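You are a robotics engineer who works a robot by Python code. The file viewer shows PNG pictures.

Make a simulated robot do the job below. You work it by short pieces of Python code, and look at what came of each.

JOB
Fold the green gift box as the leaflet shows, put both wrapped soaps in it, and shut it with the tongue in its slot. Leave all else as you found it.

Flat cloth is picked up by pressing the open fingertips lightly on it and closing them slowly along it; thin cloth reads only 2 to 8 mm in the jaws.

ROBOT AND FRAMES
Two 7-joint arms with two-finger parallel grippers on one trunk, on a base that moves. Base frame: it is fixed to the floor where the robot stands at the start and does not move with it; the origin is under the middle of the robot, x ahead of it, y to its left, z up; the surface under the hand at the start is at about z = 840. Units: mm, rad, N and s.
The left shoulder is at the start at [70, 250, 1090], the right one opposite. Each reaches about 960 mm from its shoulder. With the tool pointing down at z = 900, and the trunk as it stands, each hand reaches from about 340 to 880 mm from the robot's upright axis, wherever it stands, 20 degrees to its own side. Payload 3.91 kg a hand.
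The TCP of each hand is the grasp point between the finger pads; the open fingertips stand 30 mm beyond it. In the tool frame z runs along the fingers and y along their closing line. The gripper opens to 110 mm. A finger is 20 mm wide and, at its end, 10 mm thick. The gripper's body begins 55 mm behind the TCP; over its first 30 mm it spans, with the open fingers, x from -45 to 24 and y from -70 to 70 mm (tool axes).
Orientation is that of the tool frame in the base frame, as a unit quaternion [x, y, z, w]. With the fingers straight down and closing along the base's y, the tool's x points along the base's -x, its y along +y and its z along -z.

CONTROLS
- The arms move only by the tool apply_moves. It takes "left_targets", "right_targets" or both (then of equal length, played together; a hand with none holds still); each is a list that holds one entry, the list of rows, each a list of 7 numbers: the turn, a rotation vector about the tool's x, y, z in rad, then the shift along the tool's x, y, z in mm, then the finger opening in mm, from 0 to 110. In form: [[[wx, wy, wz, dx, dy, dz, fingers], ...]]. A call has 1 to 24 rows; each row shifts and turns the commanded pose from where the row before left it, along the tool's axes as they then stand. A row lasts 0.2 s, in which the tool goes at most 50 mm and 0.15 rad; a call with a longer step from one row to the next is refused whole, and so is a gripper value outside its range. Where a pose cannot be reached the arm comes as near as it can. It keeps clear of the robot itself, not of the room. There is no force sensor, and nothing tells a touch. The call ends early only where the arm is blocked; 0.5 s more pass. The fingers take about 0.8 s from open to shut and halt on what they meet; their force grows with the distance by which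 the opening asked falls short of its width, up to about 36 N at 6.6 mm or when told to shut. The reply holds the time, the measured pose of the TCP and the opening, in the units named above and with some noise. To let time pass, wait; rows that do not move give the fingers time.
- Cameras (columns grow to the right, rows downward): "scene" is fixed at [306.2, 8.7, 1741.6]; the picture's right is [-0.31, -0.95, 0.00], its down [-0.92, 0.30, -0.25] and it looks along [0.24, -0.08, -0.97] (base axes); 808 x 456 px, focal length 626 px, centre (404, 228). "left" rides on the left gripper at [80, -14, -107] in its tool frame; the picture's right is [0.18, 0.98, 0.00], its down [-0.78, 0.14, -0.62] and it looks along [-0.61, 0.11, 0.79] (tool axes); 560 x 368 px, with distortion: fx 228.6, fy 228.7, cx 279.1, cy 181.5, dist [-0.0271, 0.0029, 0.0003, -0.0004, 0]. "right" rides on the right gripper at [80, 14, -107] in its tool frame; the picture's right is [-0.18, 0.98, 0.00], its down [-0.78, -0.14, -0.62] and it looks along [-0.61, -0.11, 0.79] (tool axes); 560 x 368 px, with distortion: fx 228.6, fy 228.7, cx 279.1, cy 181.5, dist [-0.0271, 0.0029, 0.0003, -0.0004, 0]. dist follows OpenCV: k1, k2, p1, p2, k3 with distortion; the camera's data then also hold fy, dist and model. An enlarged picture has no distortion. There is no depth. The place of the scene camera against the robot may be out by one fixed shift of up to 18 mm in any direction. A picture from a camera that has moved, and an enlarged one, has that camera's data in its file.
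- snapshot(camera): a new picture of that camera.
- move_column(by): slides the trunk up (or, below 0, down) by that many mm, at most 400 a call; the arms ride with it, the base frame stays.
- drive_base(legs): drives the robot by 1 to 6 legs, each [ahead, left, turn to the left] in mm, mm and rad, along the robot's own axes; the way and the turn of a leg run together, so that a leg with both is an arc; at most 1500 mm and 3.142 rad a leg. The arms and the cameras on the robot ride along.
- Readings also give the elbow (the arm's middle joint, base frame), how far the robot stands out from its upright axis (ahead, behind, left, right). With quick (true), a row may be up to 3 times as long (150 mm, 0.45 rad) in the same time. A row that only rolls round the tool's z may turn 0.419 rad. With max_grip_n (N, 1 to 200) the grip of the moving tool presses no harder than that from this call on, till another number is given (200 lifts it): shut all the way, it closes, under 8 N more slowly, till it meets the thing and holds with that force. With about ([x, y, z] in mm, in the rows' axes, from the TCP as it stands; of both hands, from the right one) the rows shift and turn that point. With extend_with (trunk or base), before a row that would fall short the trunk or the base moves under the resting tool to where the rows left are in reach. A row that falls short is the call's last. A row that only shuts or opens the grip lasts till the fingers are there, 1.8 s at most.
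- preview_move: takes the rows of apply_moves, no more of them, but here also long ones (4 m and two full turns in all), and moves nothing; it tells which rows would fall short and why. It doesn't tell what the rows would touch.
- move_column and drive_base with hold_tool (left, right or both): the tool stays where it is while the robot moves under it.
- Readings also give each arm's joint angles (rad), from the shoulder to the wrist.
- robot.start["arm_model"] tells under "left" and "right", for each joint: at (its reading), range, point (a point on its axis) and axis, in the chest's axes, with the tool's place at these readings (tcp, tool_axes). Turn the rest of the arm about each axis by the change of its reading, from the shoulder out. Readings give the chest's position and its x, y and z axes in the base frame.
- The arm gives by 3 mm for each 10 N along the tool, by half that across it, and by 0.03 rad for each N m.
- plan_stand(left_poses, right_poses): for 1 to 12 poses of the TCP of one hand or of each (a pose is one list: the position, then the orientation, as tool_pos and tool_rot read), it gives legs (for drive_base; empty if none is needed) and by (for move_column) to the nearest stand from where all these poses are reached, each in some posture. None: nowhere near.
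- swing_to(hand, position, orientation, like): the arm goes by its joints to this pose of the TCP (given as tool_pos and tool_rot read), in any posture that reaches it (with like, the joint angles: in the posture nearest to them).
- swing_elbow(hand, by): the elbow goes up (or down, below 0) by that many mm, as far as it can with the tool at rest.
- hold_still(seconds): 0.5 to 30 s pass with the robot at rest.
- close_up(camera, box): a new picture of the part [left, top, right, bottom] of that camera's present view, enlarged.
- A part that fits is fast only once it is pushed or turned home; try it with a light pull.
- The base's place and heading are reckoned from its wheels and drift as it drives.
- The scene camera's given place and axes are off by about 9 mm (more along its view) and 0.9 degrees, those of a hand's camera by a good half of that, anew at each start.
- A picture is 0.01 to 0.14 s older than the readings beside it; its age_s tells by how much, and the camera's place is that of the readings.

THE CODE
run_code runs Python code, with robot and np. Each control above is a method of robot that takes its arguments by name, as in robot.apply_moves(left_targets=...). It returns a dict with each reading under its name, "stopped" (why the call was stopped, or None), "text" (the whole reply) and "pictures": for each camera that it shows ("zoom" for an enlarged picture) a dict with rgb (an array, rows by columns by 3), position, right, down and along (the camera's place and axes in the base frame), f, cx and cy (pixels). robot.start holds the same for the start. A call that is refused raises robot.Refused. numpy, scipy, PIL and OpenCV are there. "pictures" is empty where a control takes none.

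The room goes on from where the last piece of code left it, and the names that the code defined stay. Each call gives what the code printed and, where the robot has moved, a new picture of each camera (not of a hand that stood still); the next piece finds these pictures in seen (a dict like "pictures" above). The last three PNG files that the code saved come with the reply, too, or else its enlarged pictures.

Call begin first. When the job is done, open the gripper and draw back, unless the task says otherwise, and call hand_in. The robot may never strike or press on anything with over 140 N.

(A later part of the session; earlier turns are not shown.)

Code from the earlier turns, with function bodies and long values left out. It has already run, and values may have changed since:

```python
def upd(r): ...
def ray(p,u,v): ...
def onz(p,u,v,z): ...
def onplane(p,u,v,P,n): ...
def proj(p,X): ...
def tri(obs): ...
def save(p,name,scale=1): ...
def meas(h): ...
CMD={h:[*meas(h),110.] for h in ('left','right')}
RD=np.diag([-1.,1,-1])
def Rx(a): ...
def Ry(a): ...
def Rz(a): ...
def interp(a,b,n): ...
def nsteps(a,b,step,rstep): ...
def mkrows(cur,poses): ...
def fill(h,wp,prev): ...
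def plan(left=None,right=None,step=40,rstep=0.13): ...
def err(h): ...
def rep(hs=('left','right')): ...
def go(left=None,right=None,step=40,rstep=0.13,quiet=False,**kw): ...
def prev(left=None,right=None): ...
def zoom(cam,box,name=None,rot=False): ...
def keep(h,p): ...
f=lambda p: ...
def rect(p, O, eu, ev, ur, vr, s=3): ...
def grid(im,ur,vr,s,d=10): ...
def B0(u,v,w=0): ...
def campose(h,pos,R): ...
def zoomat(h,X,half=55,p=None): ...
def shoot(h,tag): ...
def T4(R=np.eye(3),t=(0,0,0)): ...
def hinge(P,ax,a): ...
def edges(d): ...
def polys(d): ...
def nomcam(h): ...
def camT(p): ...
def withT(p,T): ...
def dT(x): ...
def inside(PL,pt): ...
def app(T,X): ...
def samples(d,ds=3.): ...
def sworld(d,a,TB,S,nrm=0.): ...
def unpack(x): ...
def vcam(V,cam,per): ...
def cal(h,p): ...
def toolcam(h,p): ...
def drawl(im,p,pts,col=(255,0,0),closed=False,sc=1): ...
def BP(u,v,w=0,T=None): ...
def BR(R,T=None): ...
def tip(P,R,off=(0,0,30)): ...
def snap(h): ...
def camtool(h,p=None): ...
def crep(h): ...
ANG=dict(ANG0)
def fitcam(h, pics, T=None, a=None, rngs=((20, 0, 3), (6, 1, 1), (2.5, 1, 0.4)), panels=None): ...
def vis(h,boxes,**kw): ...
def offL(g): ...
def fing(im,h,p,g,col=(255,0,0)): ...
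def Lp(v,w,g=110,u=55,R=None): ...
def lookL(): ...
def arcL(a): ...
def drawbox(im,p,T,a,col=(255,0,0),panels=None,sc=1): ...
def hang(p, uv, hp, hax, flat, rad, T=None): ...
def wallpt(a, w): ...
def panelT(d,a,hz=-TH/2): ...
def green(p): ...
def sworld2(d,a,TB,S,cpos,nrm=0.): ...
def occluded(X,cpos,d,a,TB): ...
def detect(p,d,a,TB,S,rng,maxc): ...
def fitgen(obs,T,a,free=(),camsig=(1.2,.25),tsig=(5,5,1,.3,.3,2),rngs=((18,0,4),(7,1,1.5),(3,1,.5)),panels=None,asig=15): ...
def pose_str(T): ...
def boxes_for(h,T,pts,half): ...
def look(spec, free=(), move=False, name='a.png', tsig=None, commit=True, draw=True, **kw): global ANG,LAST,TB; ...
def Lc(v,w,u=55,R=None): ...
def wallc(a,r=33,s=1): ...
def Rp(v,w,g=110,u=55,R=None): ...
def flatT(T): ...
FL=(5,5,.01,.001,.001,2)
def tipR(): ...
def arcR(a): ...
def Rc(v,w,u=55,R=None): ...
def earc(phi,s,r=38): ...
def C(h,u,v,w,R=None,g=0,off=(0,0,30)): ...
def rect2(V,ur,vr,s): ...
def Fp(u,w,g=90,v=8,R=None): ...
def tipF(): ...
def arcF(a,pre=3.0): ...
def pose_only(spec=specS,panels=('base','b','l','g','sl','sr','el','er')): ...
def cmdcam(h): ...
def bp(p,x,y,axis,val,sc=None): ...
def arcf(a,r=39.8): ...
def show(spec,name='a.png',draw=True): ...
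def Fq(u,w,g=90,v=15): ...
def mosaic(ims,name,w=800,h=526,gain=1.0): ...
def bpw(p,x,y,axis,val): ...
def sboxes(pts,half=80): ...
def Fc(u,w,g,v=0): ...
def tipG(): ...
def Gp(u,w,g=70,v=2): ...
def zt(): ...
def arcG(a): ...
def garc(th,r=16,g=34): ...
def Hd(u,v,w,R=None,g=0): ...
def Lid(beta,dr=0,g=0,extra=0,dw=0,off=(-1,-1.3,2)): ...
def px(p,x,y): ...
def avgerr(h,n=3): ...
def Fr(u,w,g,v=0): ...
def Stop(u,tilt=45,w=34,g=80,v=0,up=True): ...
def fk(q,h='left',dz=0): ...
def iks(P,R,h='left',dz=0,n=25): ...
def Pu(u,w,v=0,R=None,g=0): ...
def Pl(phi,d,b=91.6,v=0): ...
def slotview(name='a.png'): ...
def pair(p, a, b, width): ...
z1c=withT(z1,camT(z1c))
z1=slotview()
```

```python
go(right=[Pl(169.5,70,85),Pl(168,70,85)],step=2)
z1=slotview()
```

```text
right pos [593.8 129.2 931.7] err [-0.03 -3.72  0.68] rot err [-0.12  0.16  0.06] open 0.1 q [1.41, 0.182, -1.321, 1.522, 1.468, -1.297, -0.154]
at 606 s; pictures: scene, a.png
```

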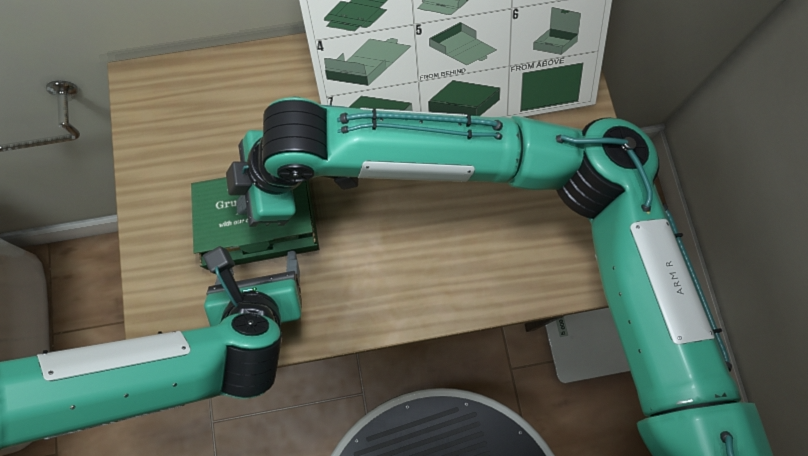

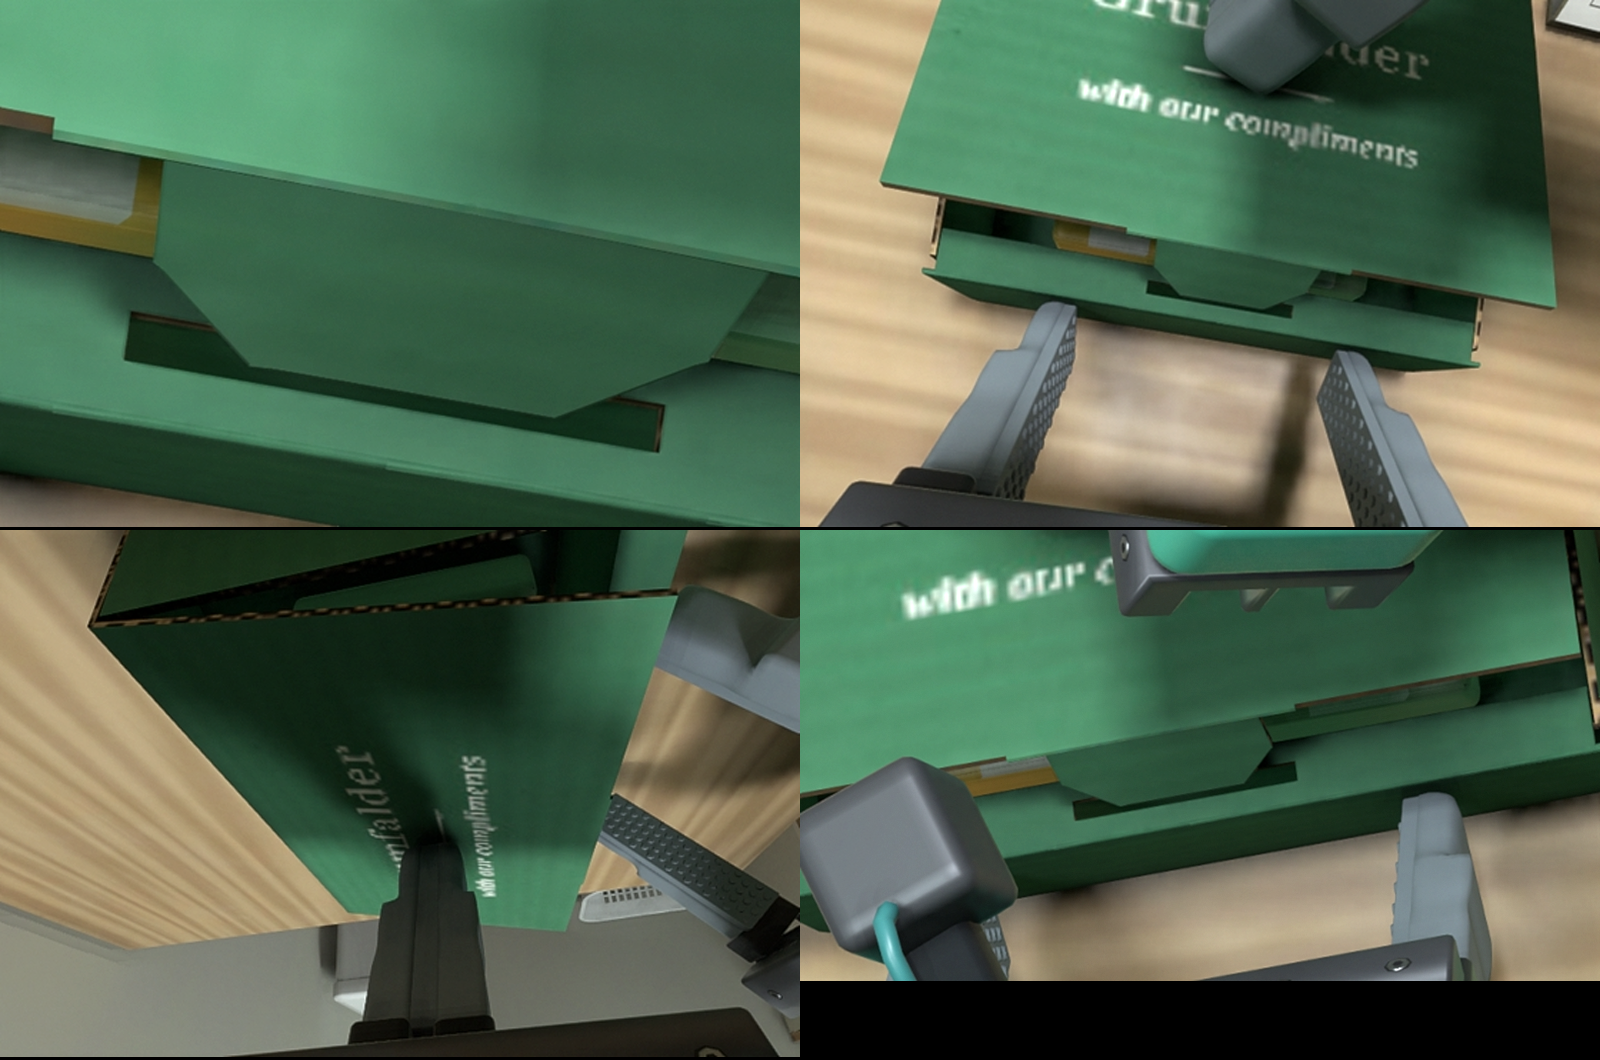

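```python
go(right=[Pl(169.5,69.3,85),Pl(171.2,68.8,85)],step=2)
z1=slotview()
```

```text
right pos [592.3 129.9 927. ] err [-1.93 -2.97 -0.01] rot err [-0.04  0.12 -0.12] open 0.1 q [1.403, 0.182, -1.325, 1.52, 1.464, -1.292, -0.155]
at 607 s; pictures: scene, right, a.png
```

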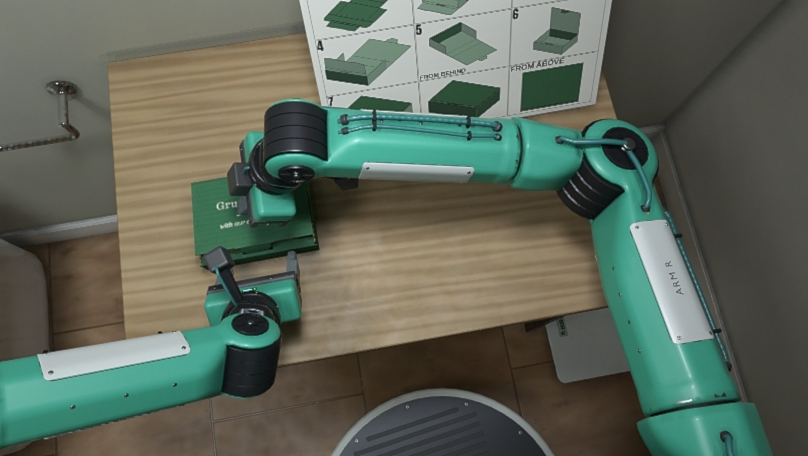

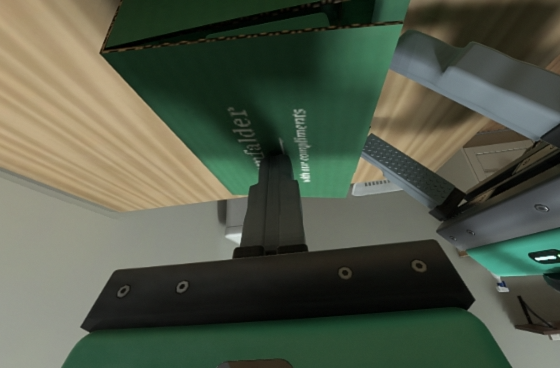

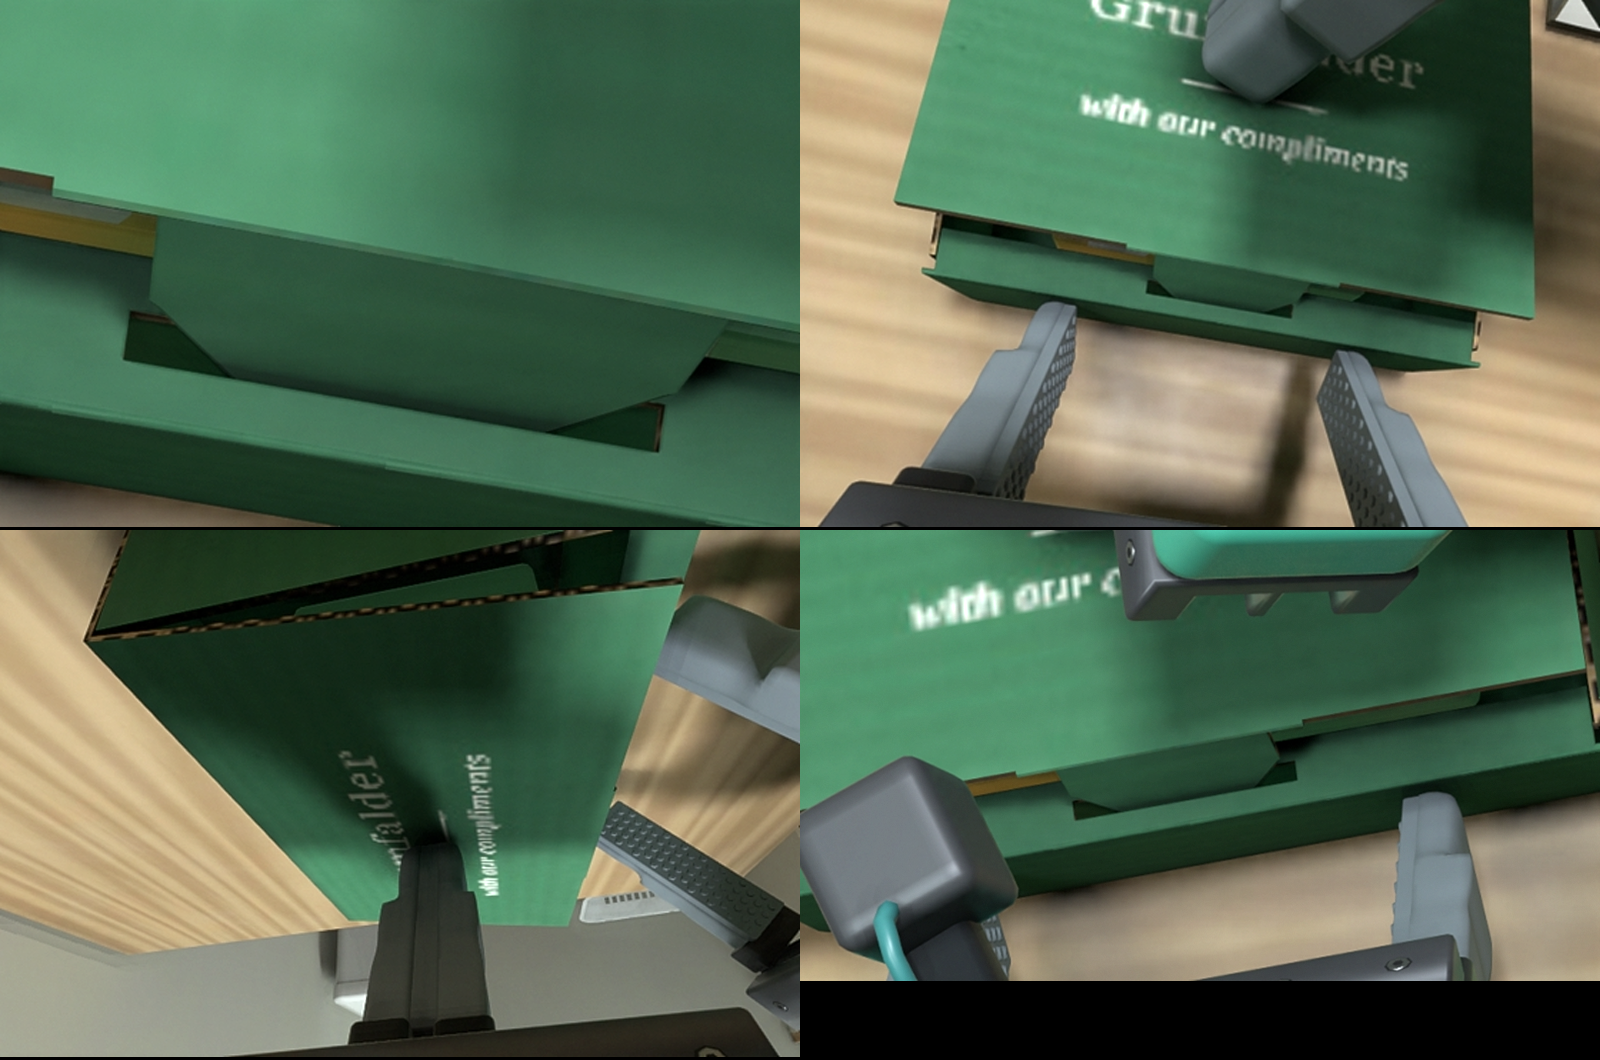

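```python
go(right=[Pl(173,70,85),Pl(175,71.5,85),Pl(177,73,85)],step=2)
z1=slotview()
```

```text
right pos [589.  131.5 920.5] err [-0.2  -1.98  0.18] rot err [-0.05 -0.04 -0.16] open 0.1 q [1.393, 0.185, -1.332, 1.538, 1.45, -1.285, -0.143]
at 608 s; pictures: scene, right, a.png
```

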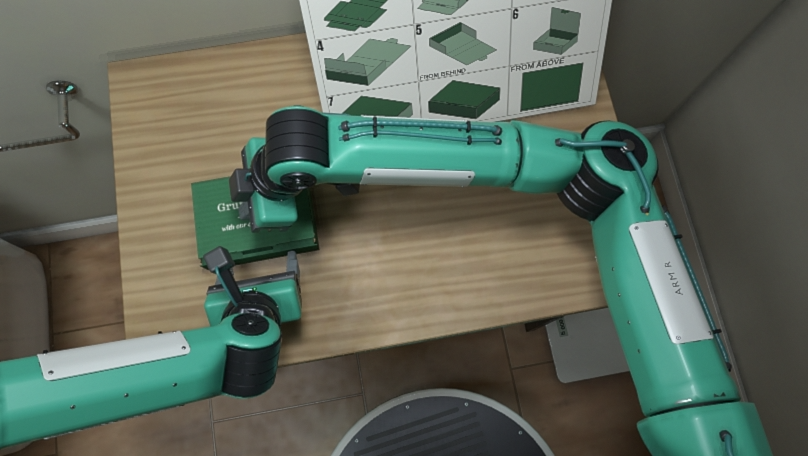

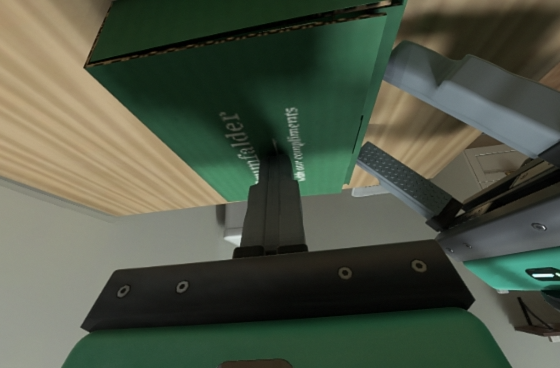

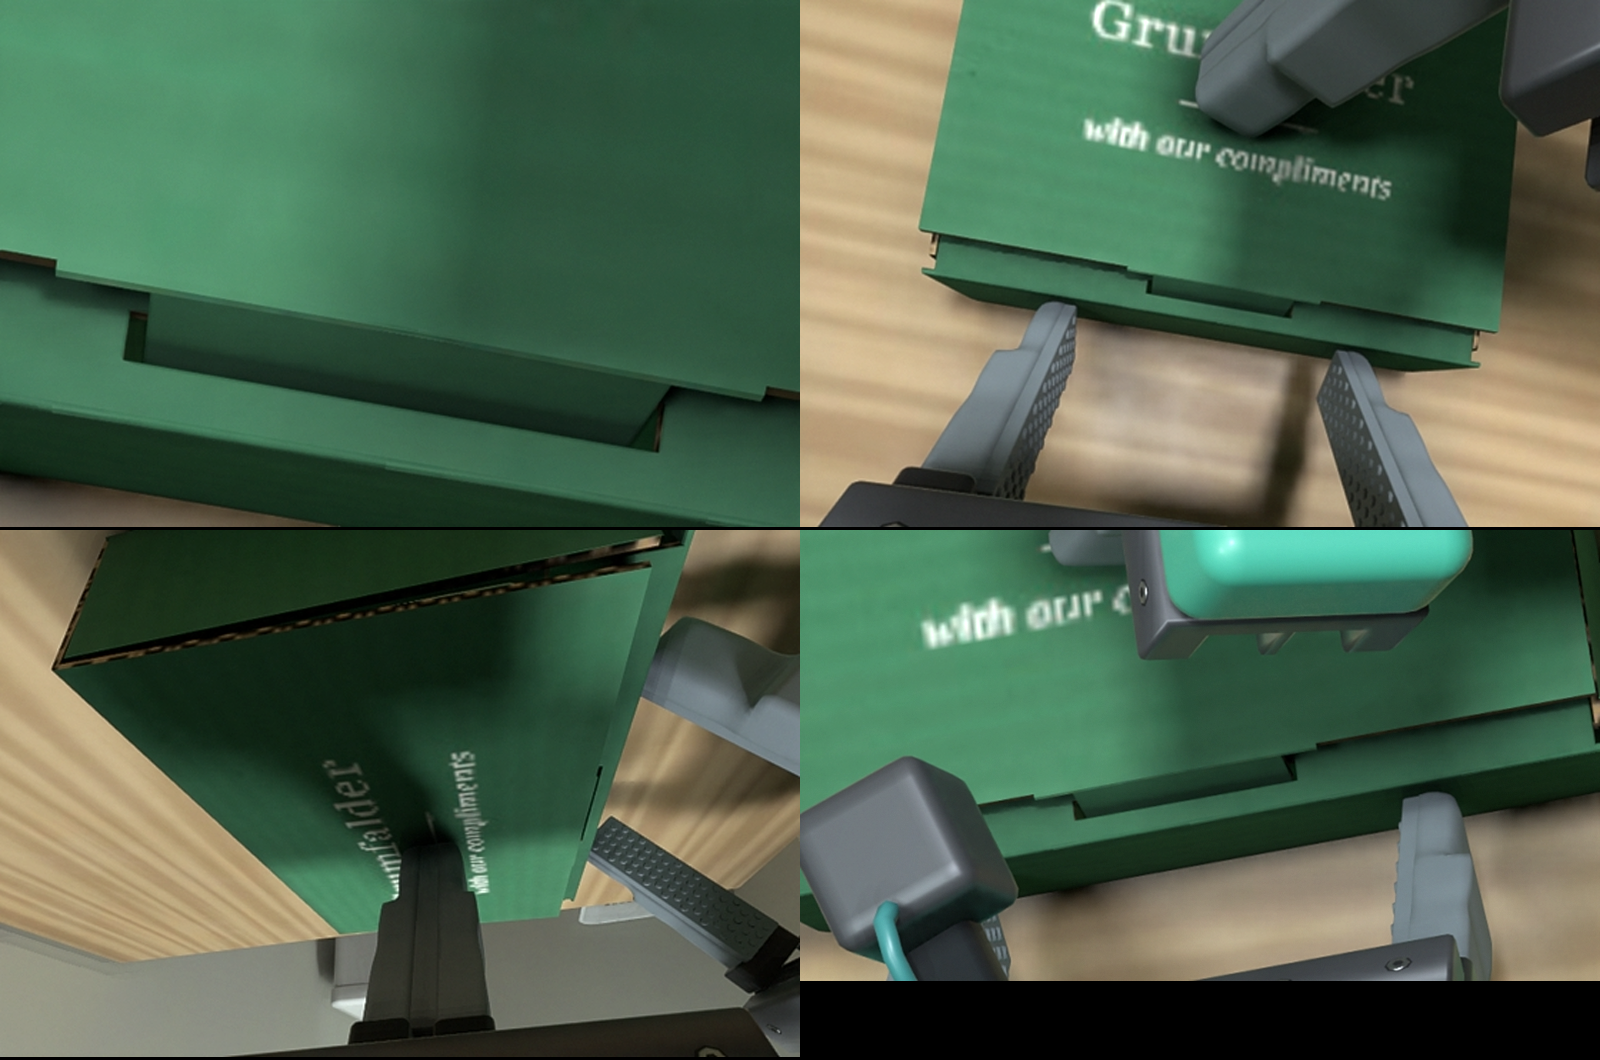

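```python
go(right=[Pl(179,75,85),Pl(180.5,77,85),Pl(182,78,85)],step=2)
print(avgerr('right',2))
z1=slotview()
```

```text
right pos [583.5 131.3 918.2] err [-0.56 -2.8   4.42] rot err [ 0.18 -0.47 -0.18] open 0.1 q [1.386, 0.192, -1.333, 1.557, 1.436, -1.276, -0.131]
[-0.61 -2.75  4.27]
at 611 s; pictures: scene, right, a.png
```

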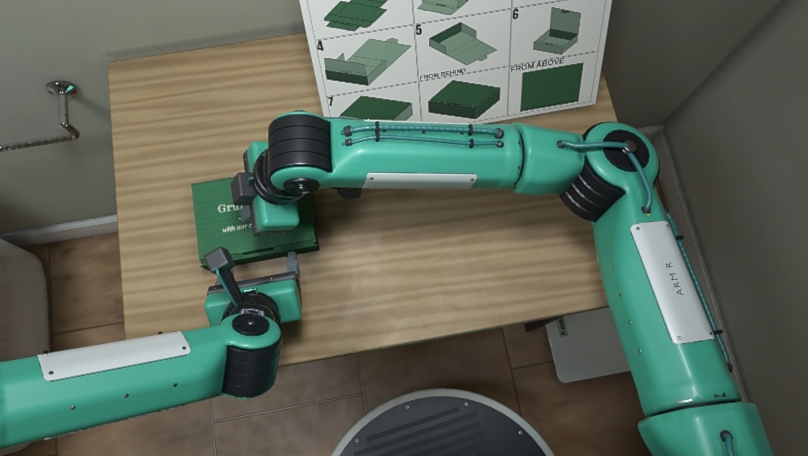

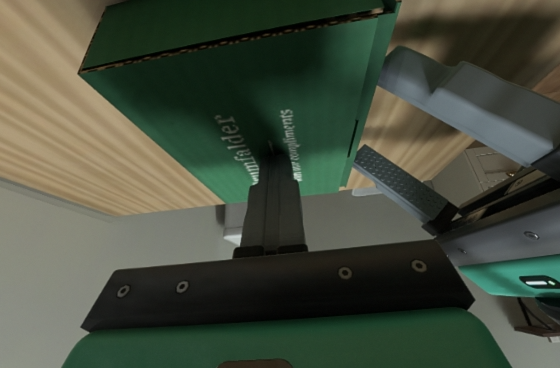

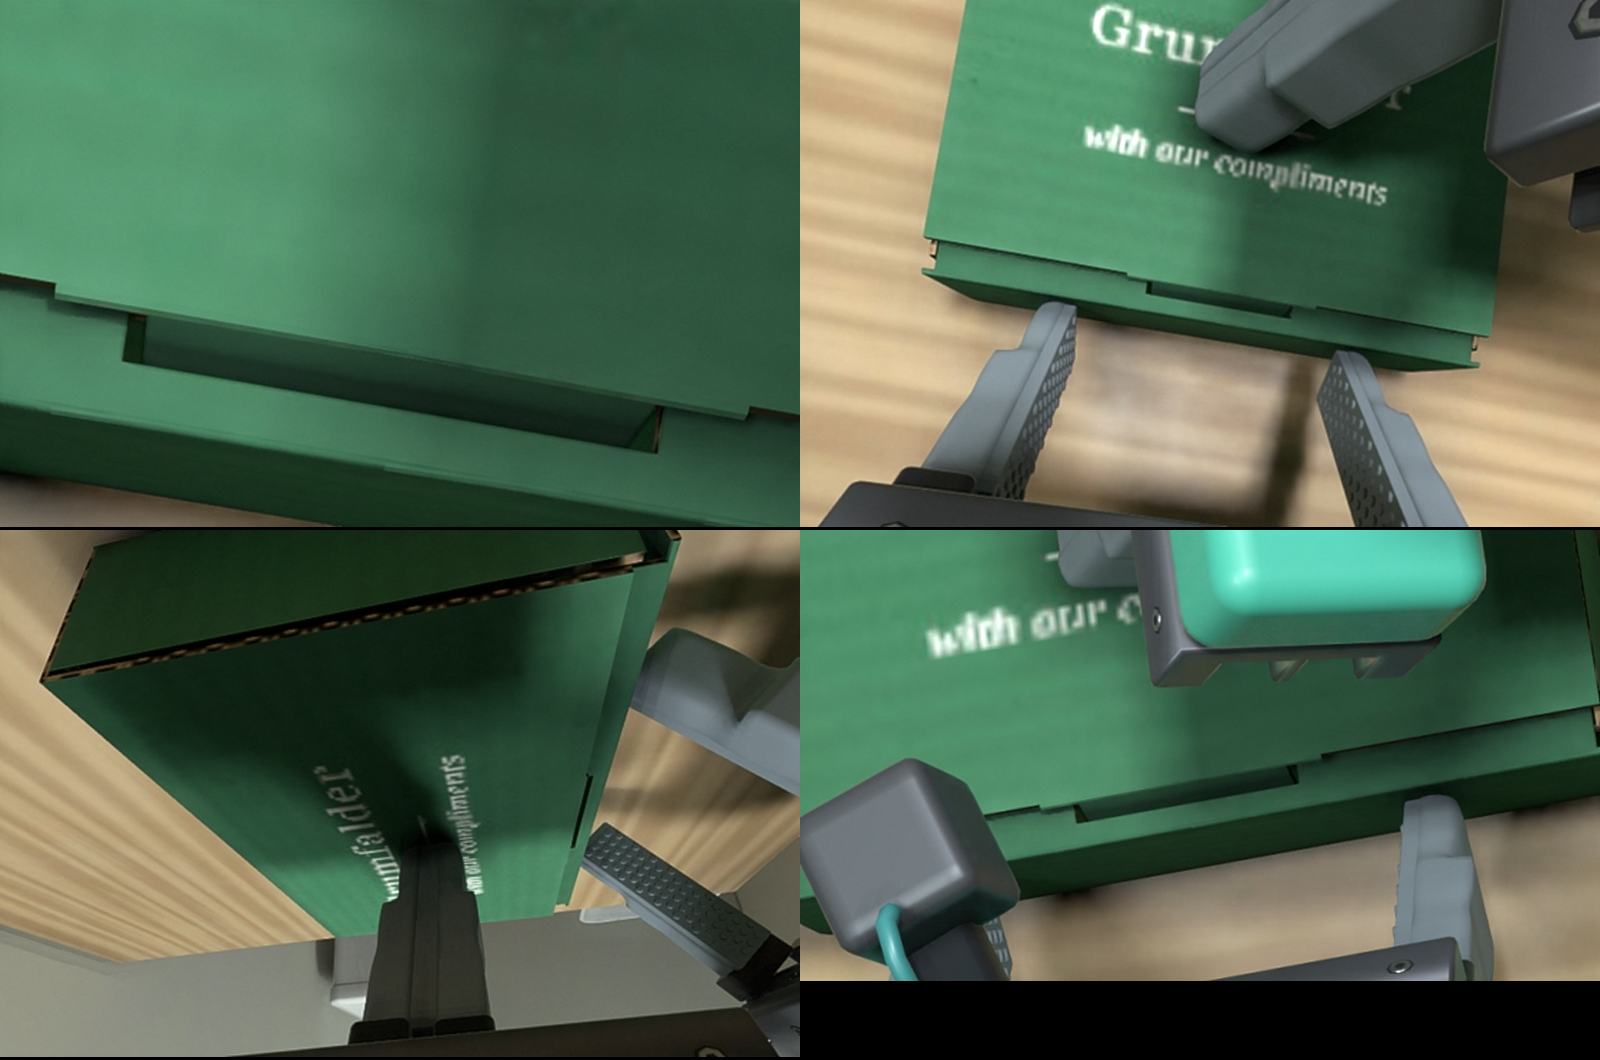

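```python
go(right=[Pl(180.7,78,85)],step=2)
for i in range(3): upd(robot.hold_still(seconds=30))
print(err('right'))
z1=slotview()
```

```text
right pos [583.  131.4 918.2] err [-1.05 -2.7   2.65] rot err [ 0.03 -0.42 -0.34] open 0.1 q [1.388, 0.192, -1.333, 1.557, 1.436, -1.278, -0.129]
(array([-1.05, -3.4 ,  3.05]), array([ 0.03, -0.12, -0.18]))
at 701 s; pictures: scene, a.png
```

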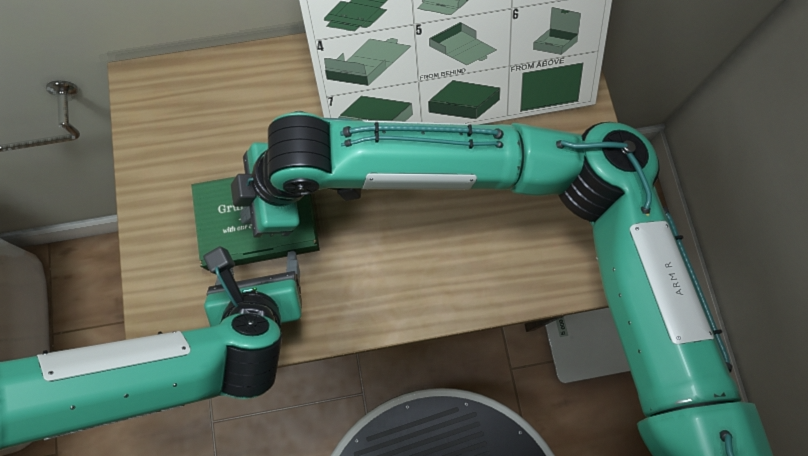

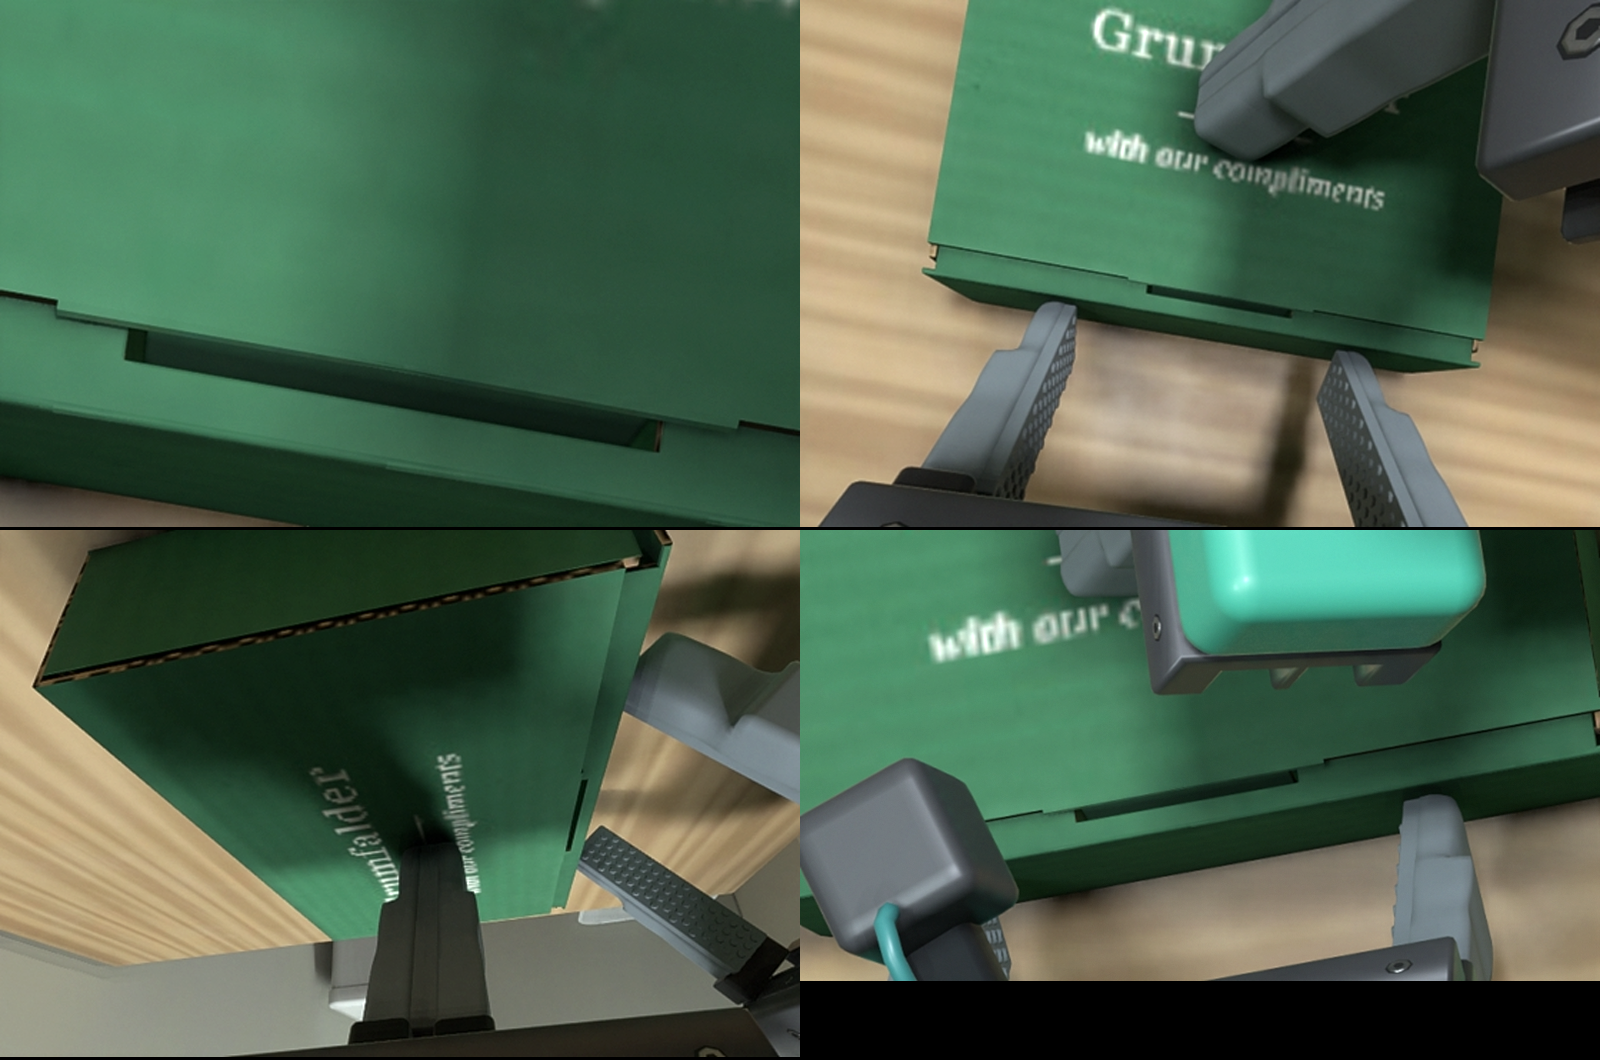

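```python
p,R,g=CMD['right']
go(right=[(p+[0,0,3],R,0),(p+[0,0,6],R,0),(p+[0,0,12],R,0)],step=1.5)
upd(robot.hold_still(seconds=3))
z1=slotview('b.png')
```

```text
right pos [581.9 131.9 928.4] err [-2.15 -2.2   0.85] rot err [-0.04  0.12 -0.12] open 0.1 q [1.398, 0.185, -1.323, 1.553, 1.452, -1.295, -0.126]
at 706 s; pictures: scene, right, b.png
```

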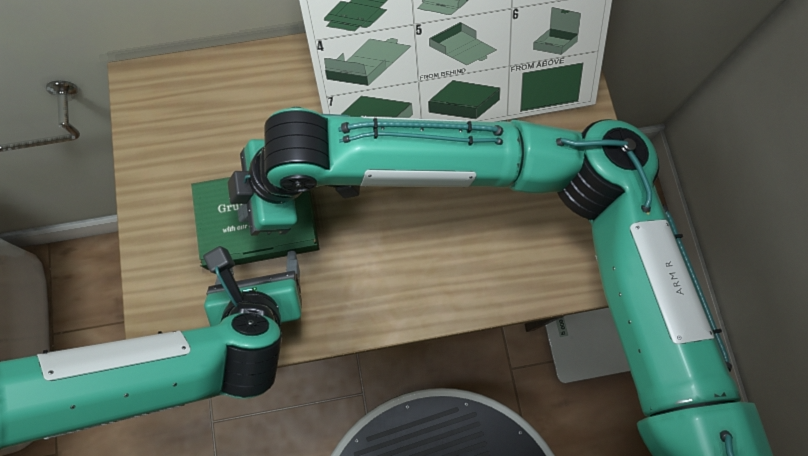

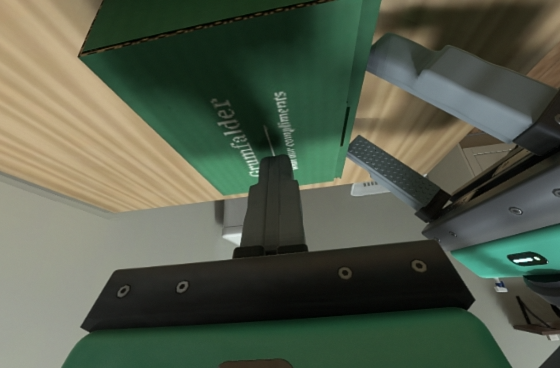

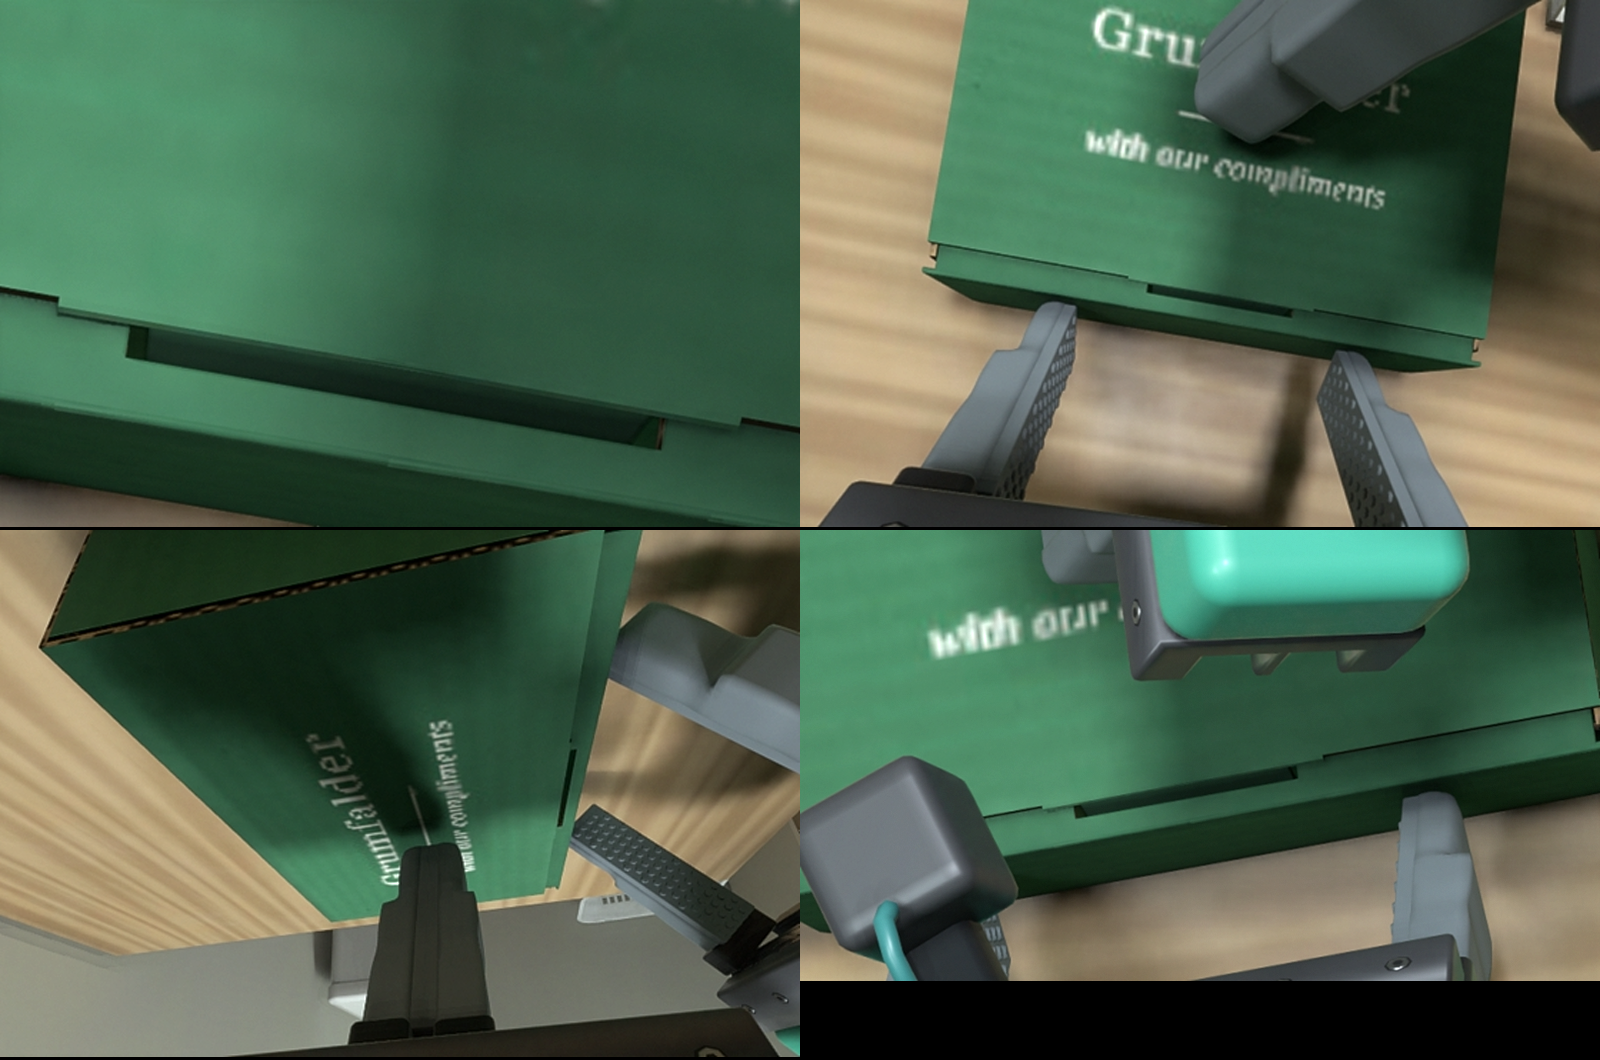

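```python
p,R,g=CMD['right']
go(right=[(p+[0,0,25],R,0),Pu(60,70,-120)],left=[Stop(-6,40,w=29.5,v=-1.3),Stop(-14,40,w=29.5,v=-1.3)],step=12)
def rec(): return [zoom('left',[240,55,340,121])['rgb'],zoom('right',[130,70,430,267])['rgb']]
A=rec()
for i in range(2): upd(robot.hold_still(seconds=30))
B=rec()
mosaic(A+B,'a.png',gain=1.3)
```

```text
left pos [488.  148.8 890.7] err [-0.6   0.67  2.36] rot err [0.19 0.03 0.01] open 79.6 q [-1.038, 2.522, 0.817, 2.424, -2.389, 1.105, 1.948]
right pos [572.5   9.8 943.4] err [-1.44 -3.14 -0.07] rot err [-0.12  0.    0.02] open 0.1 q [1.388, 0.473, -1.267, 1.773, 1.539, -1.335, -0.19]
at 769 s; pictures: scene, right, left, a.png
```

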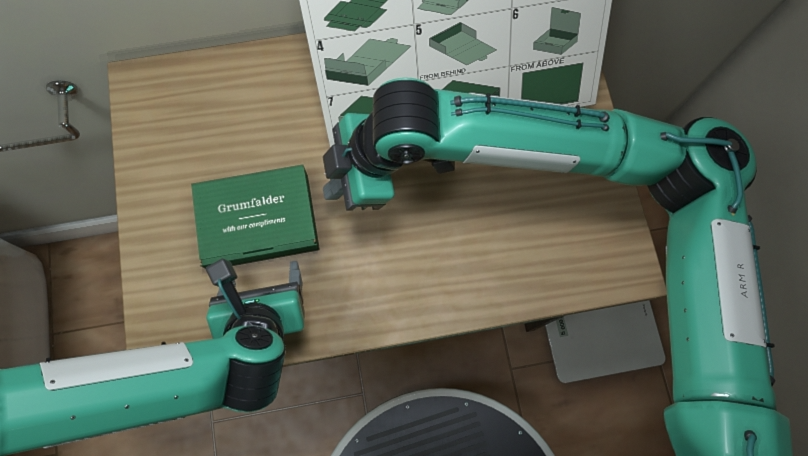

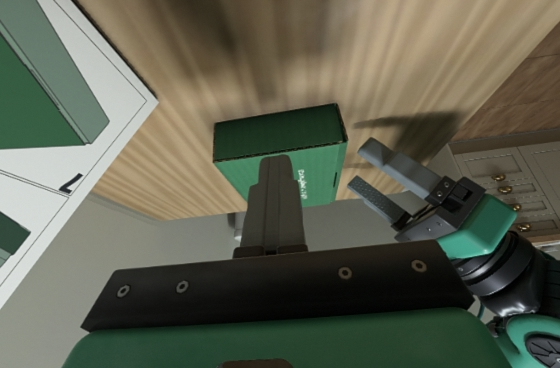

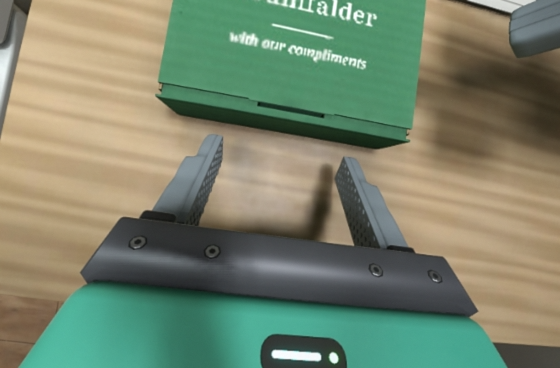

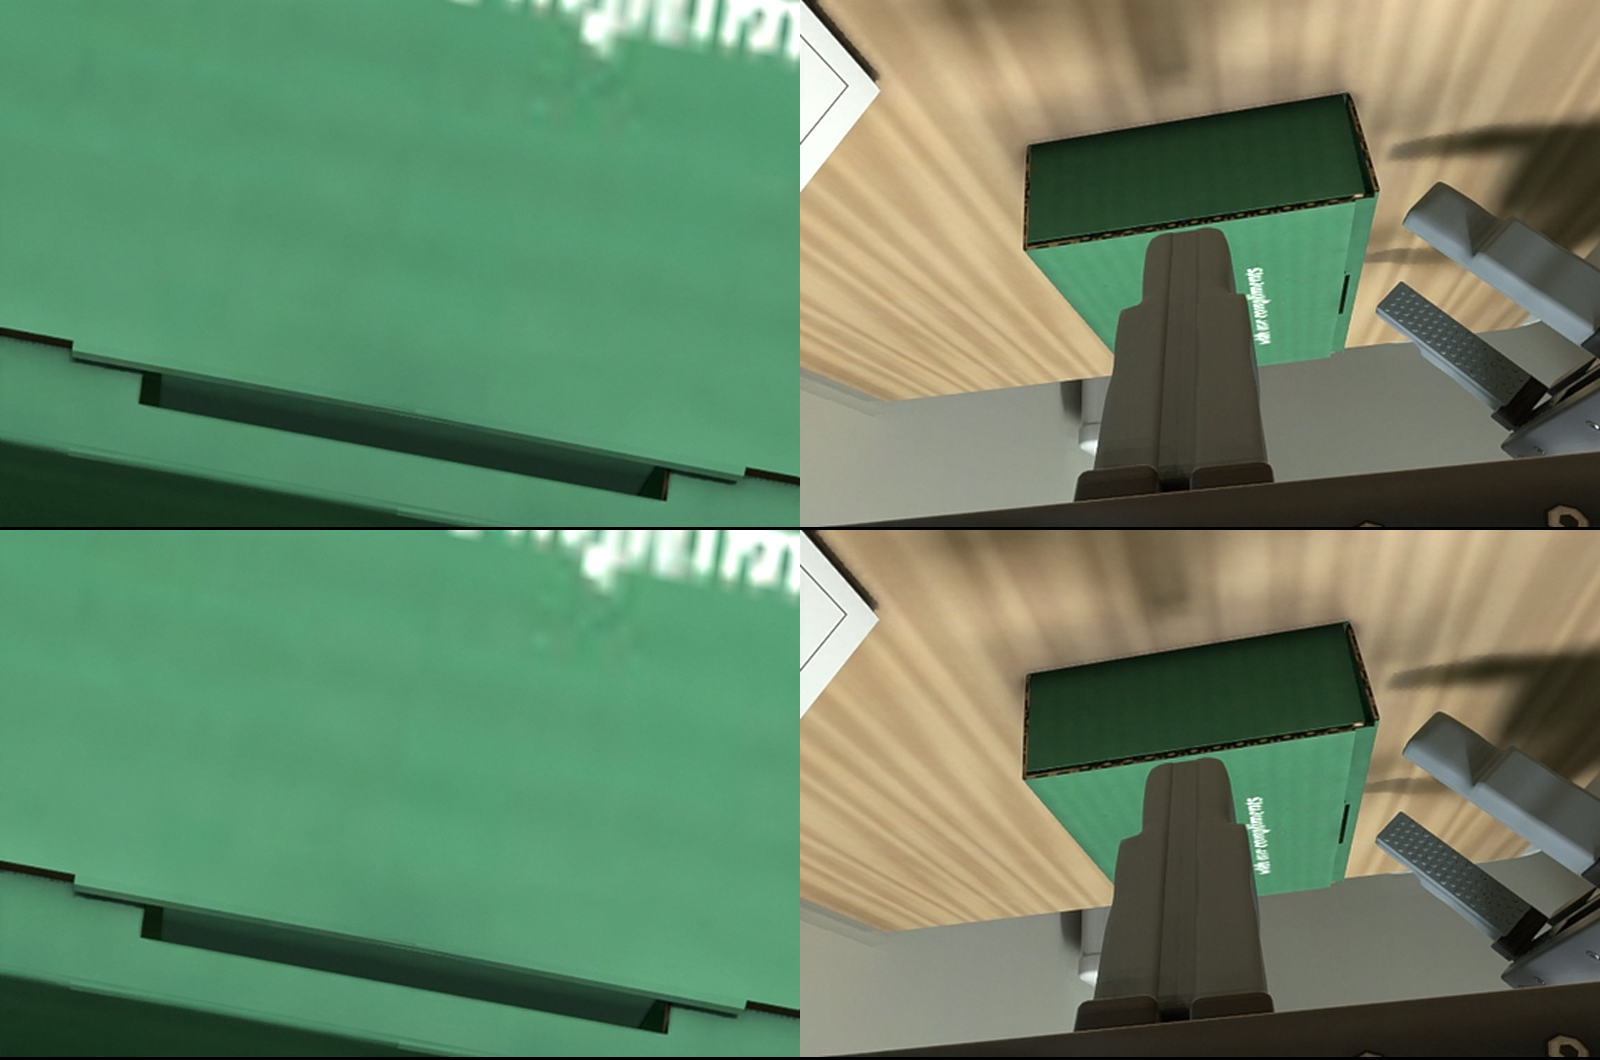

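```python
go(right=[Pu(60,30,-125,BR(Rz(90)@Ry(-40)@RD),70)])
ANG.update(b=88.5,l=91.5,f=89.5,g=86,t=90,i=90)
z=zoom('right',[170,60,390,205]); z2=zoom('right',[290,85,380,145]); z3=zoom('right',[185,100,275,160]); z4=zoom('scene',[180,155,340,275])
mosaic([z['rgb'][::-1,::-1],z2['rgb'][::-1,::-1],z3['rgb'][::-1,::-1],z4['rgb']],'a.png',gain=1.5)
look({'left':[[100,0,460,237]],'right':[[170,60,390,205]],'scene':sboxes([(60,0,30)],100)},['b','l','f'],move=True,tsig=FL,name='b.png',asig=2,commit=False,rngs=((7,1,1.5),(3,1,.5)))
```

```text
right pos [570.7  -1.1 901.4] err [-1.85 -2.76 -0.3 ] rot err [-0.04  0.2  -0.28] open 70.1 q [1.216, 0.571, -1.22, 1.836, 1.501, -1.115, -0.283]
{'b': 90.0, 'l': 90.7, 'f': 87.1} pos [529.76 144.71 842.29] yaw -7.02 pitch 0.00 roll 0.00 n 205 res 0.23
   left actual-cmd (box axes) [-1.52  0.87  1.57] tip [-23.47  -0.65  24.68]
   right actual-cmd (box axes) [-1.65  0.15 -0.76] tip [  58.42 -117.41   35.58]
at 770 s; pictures: scene, right, a.png, b.png
```

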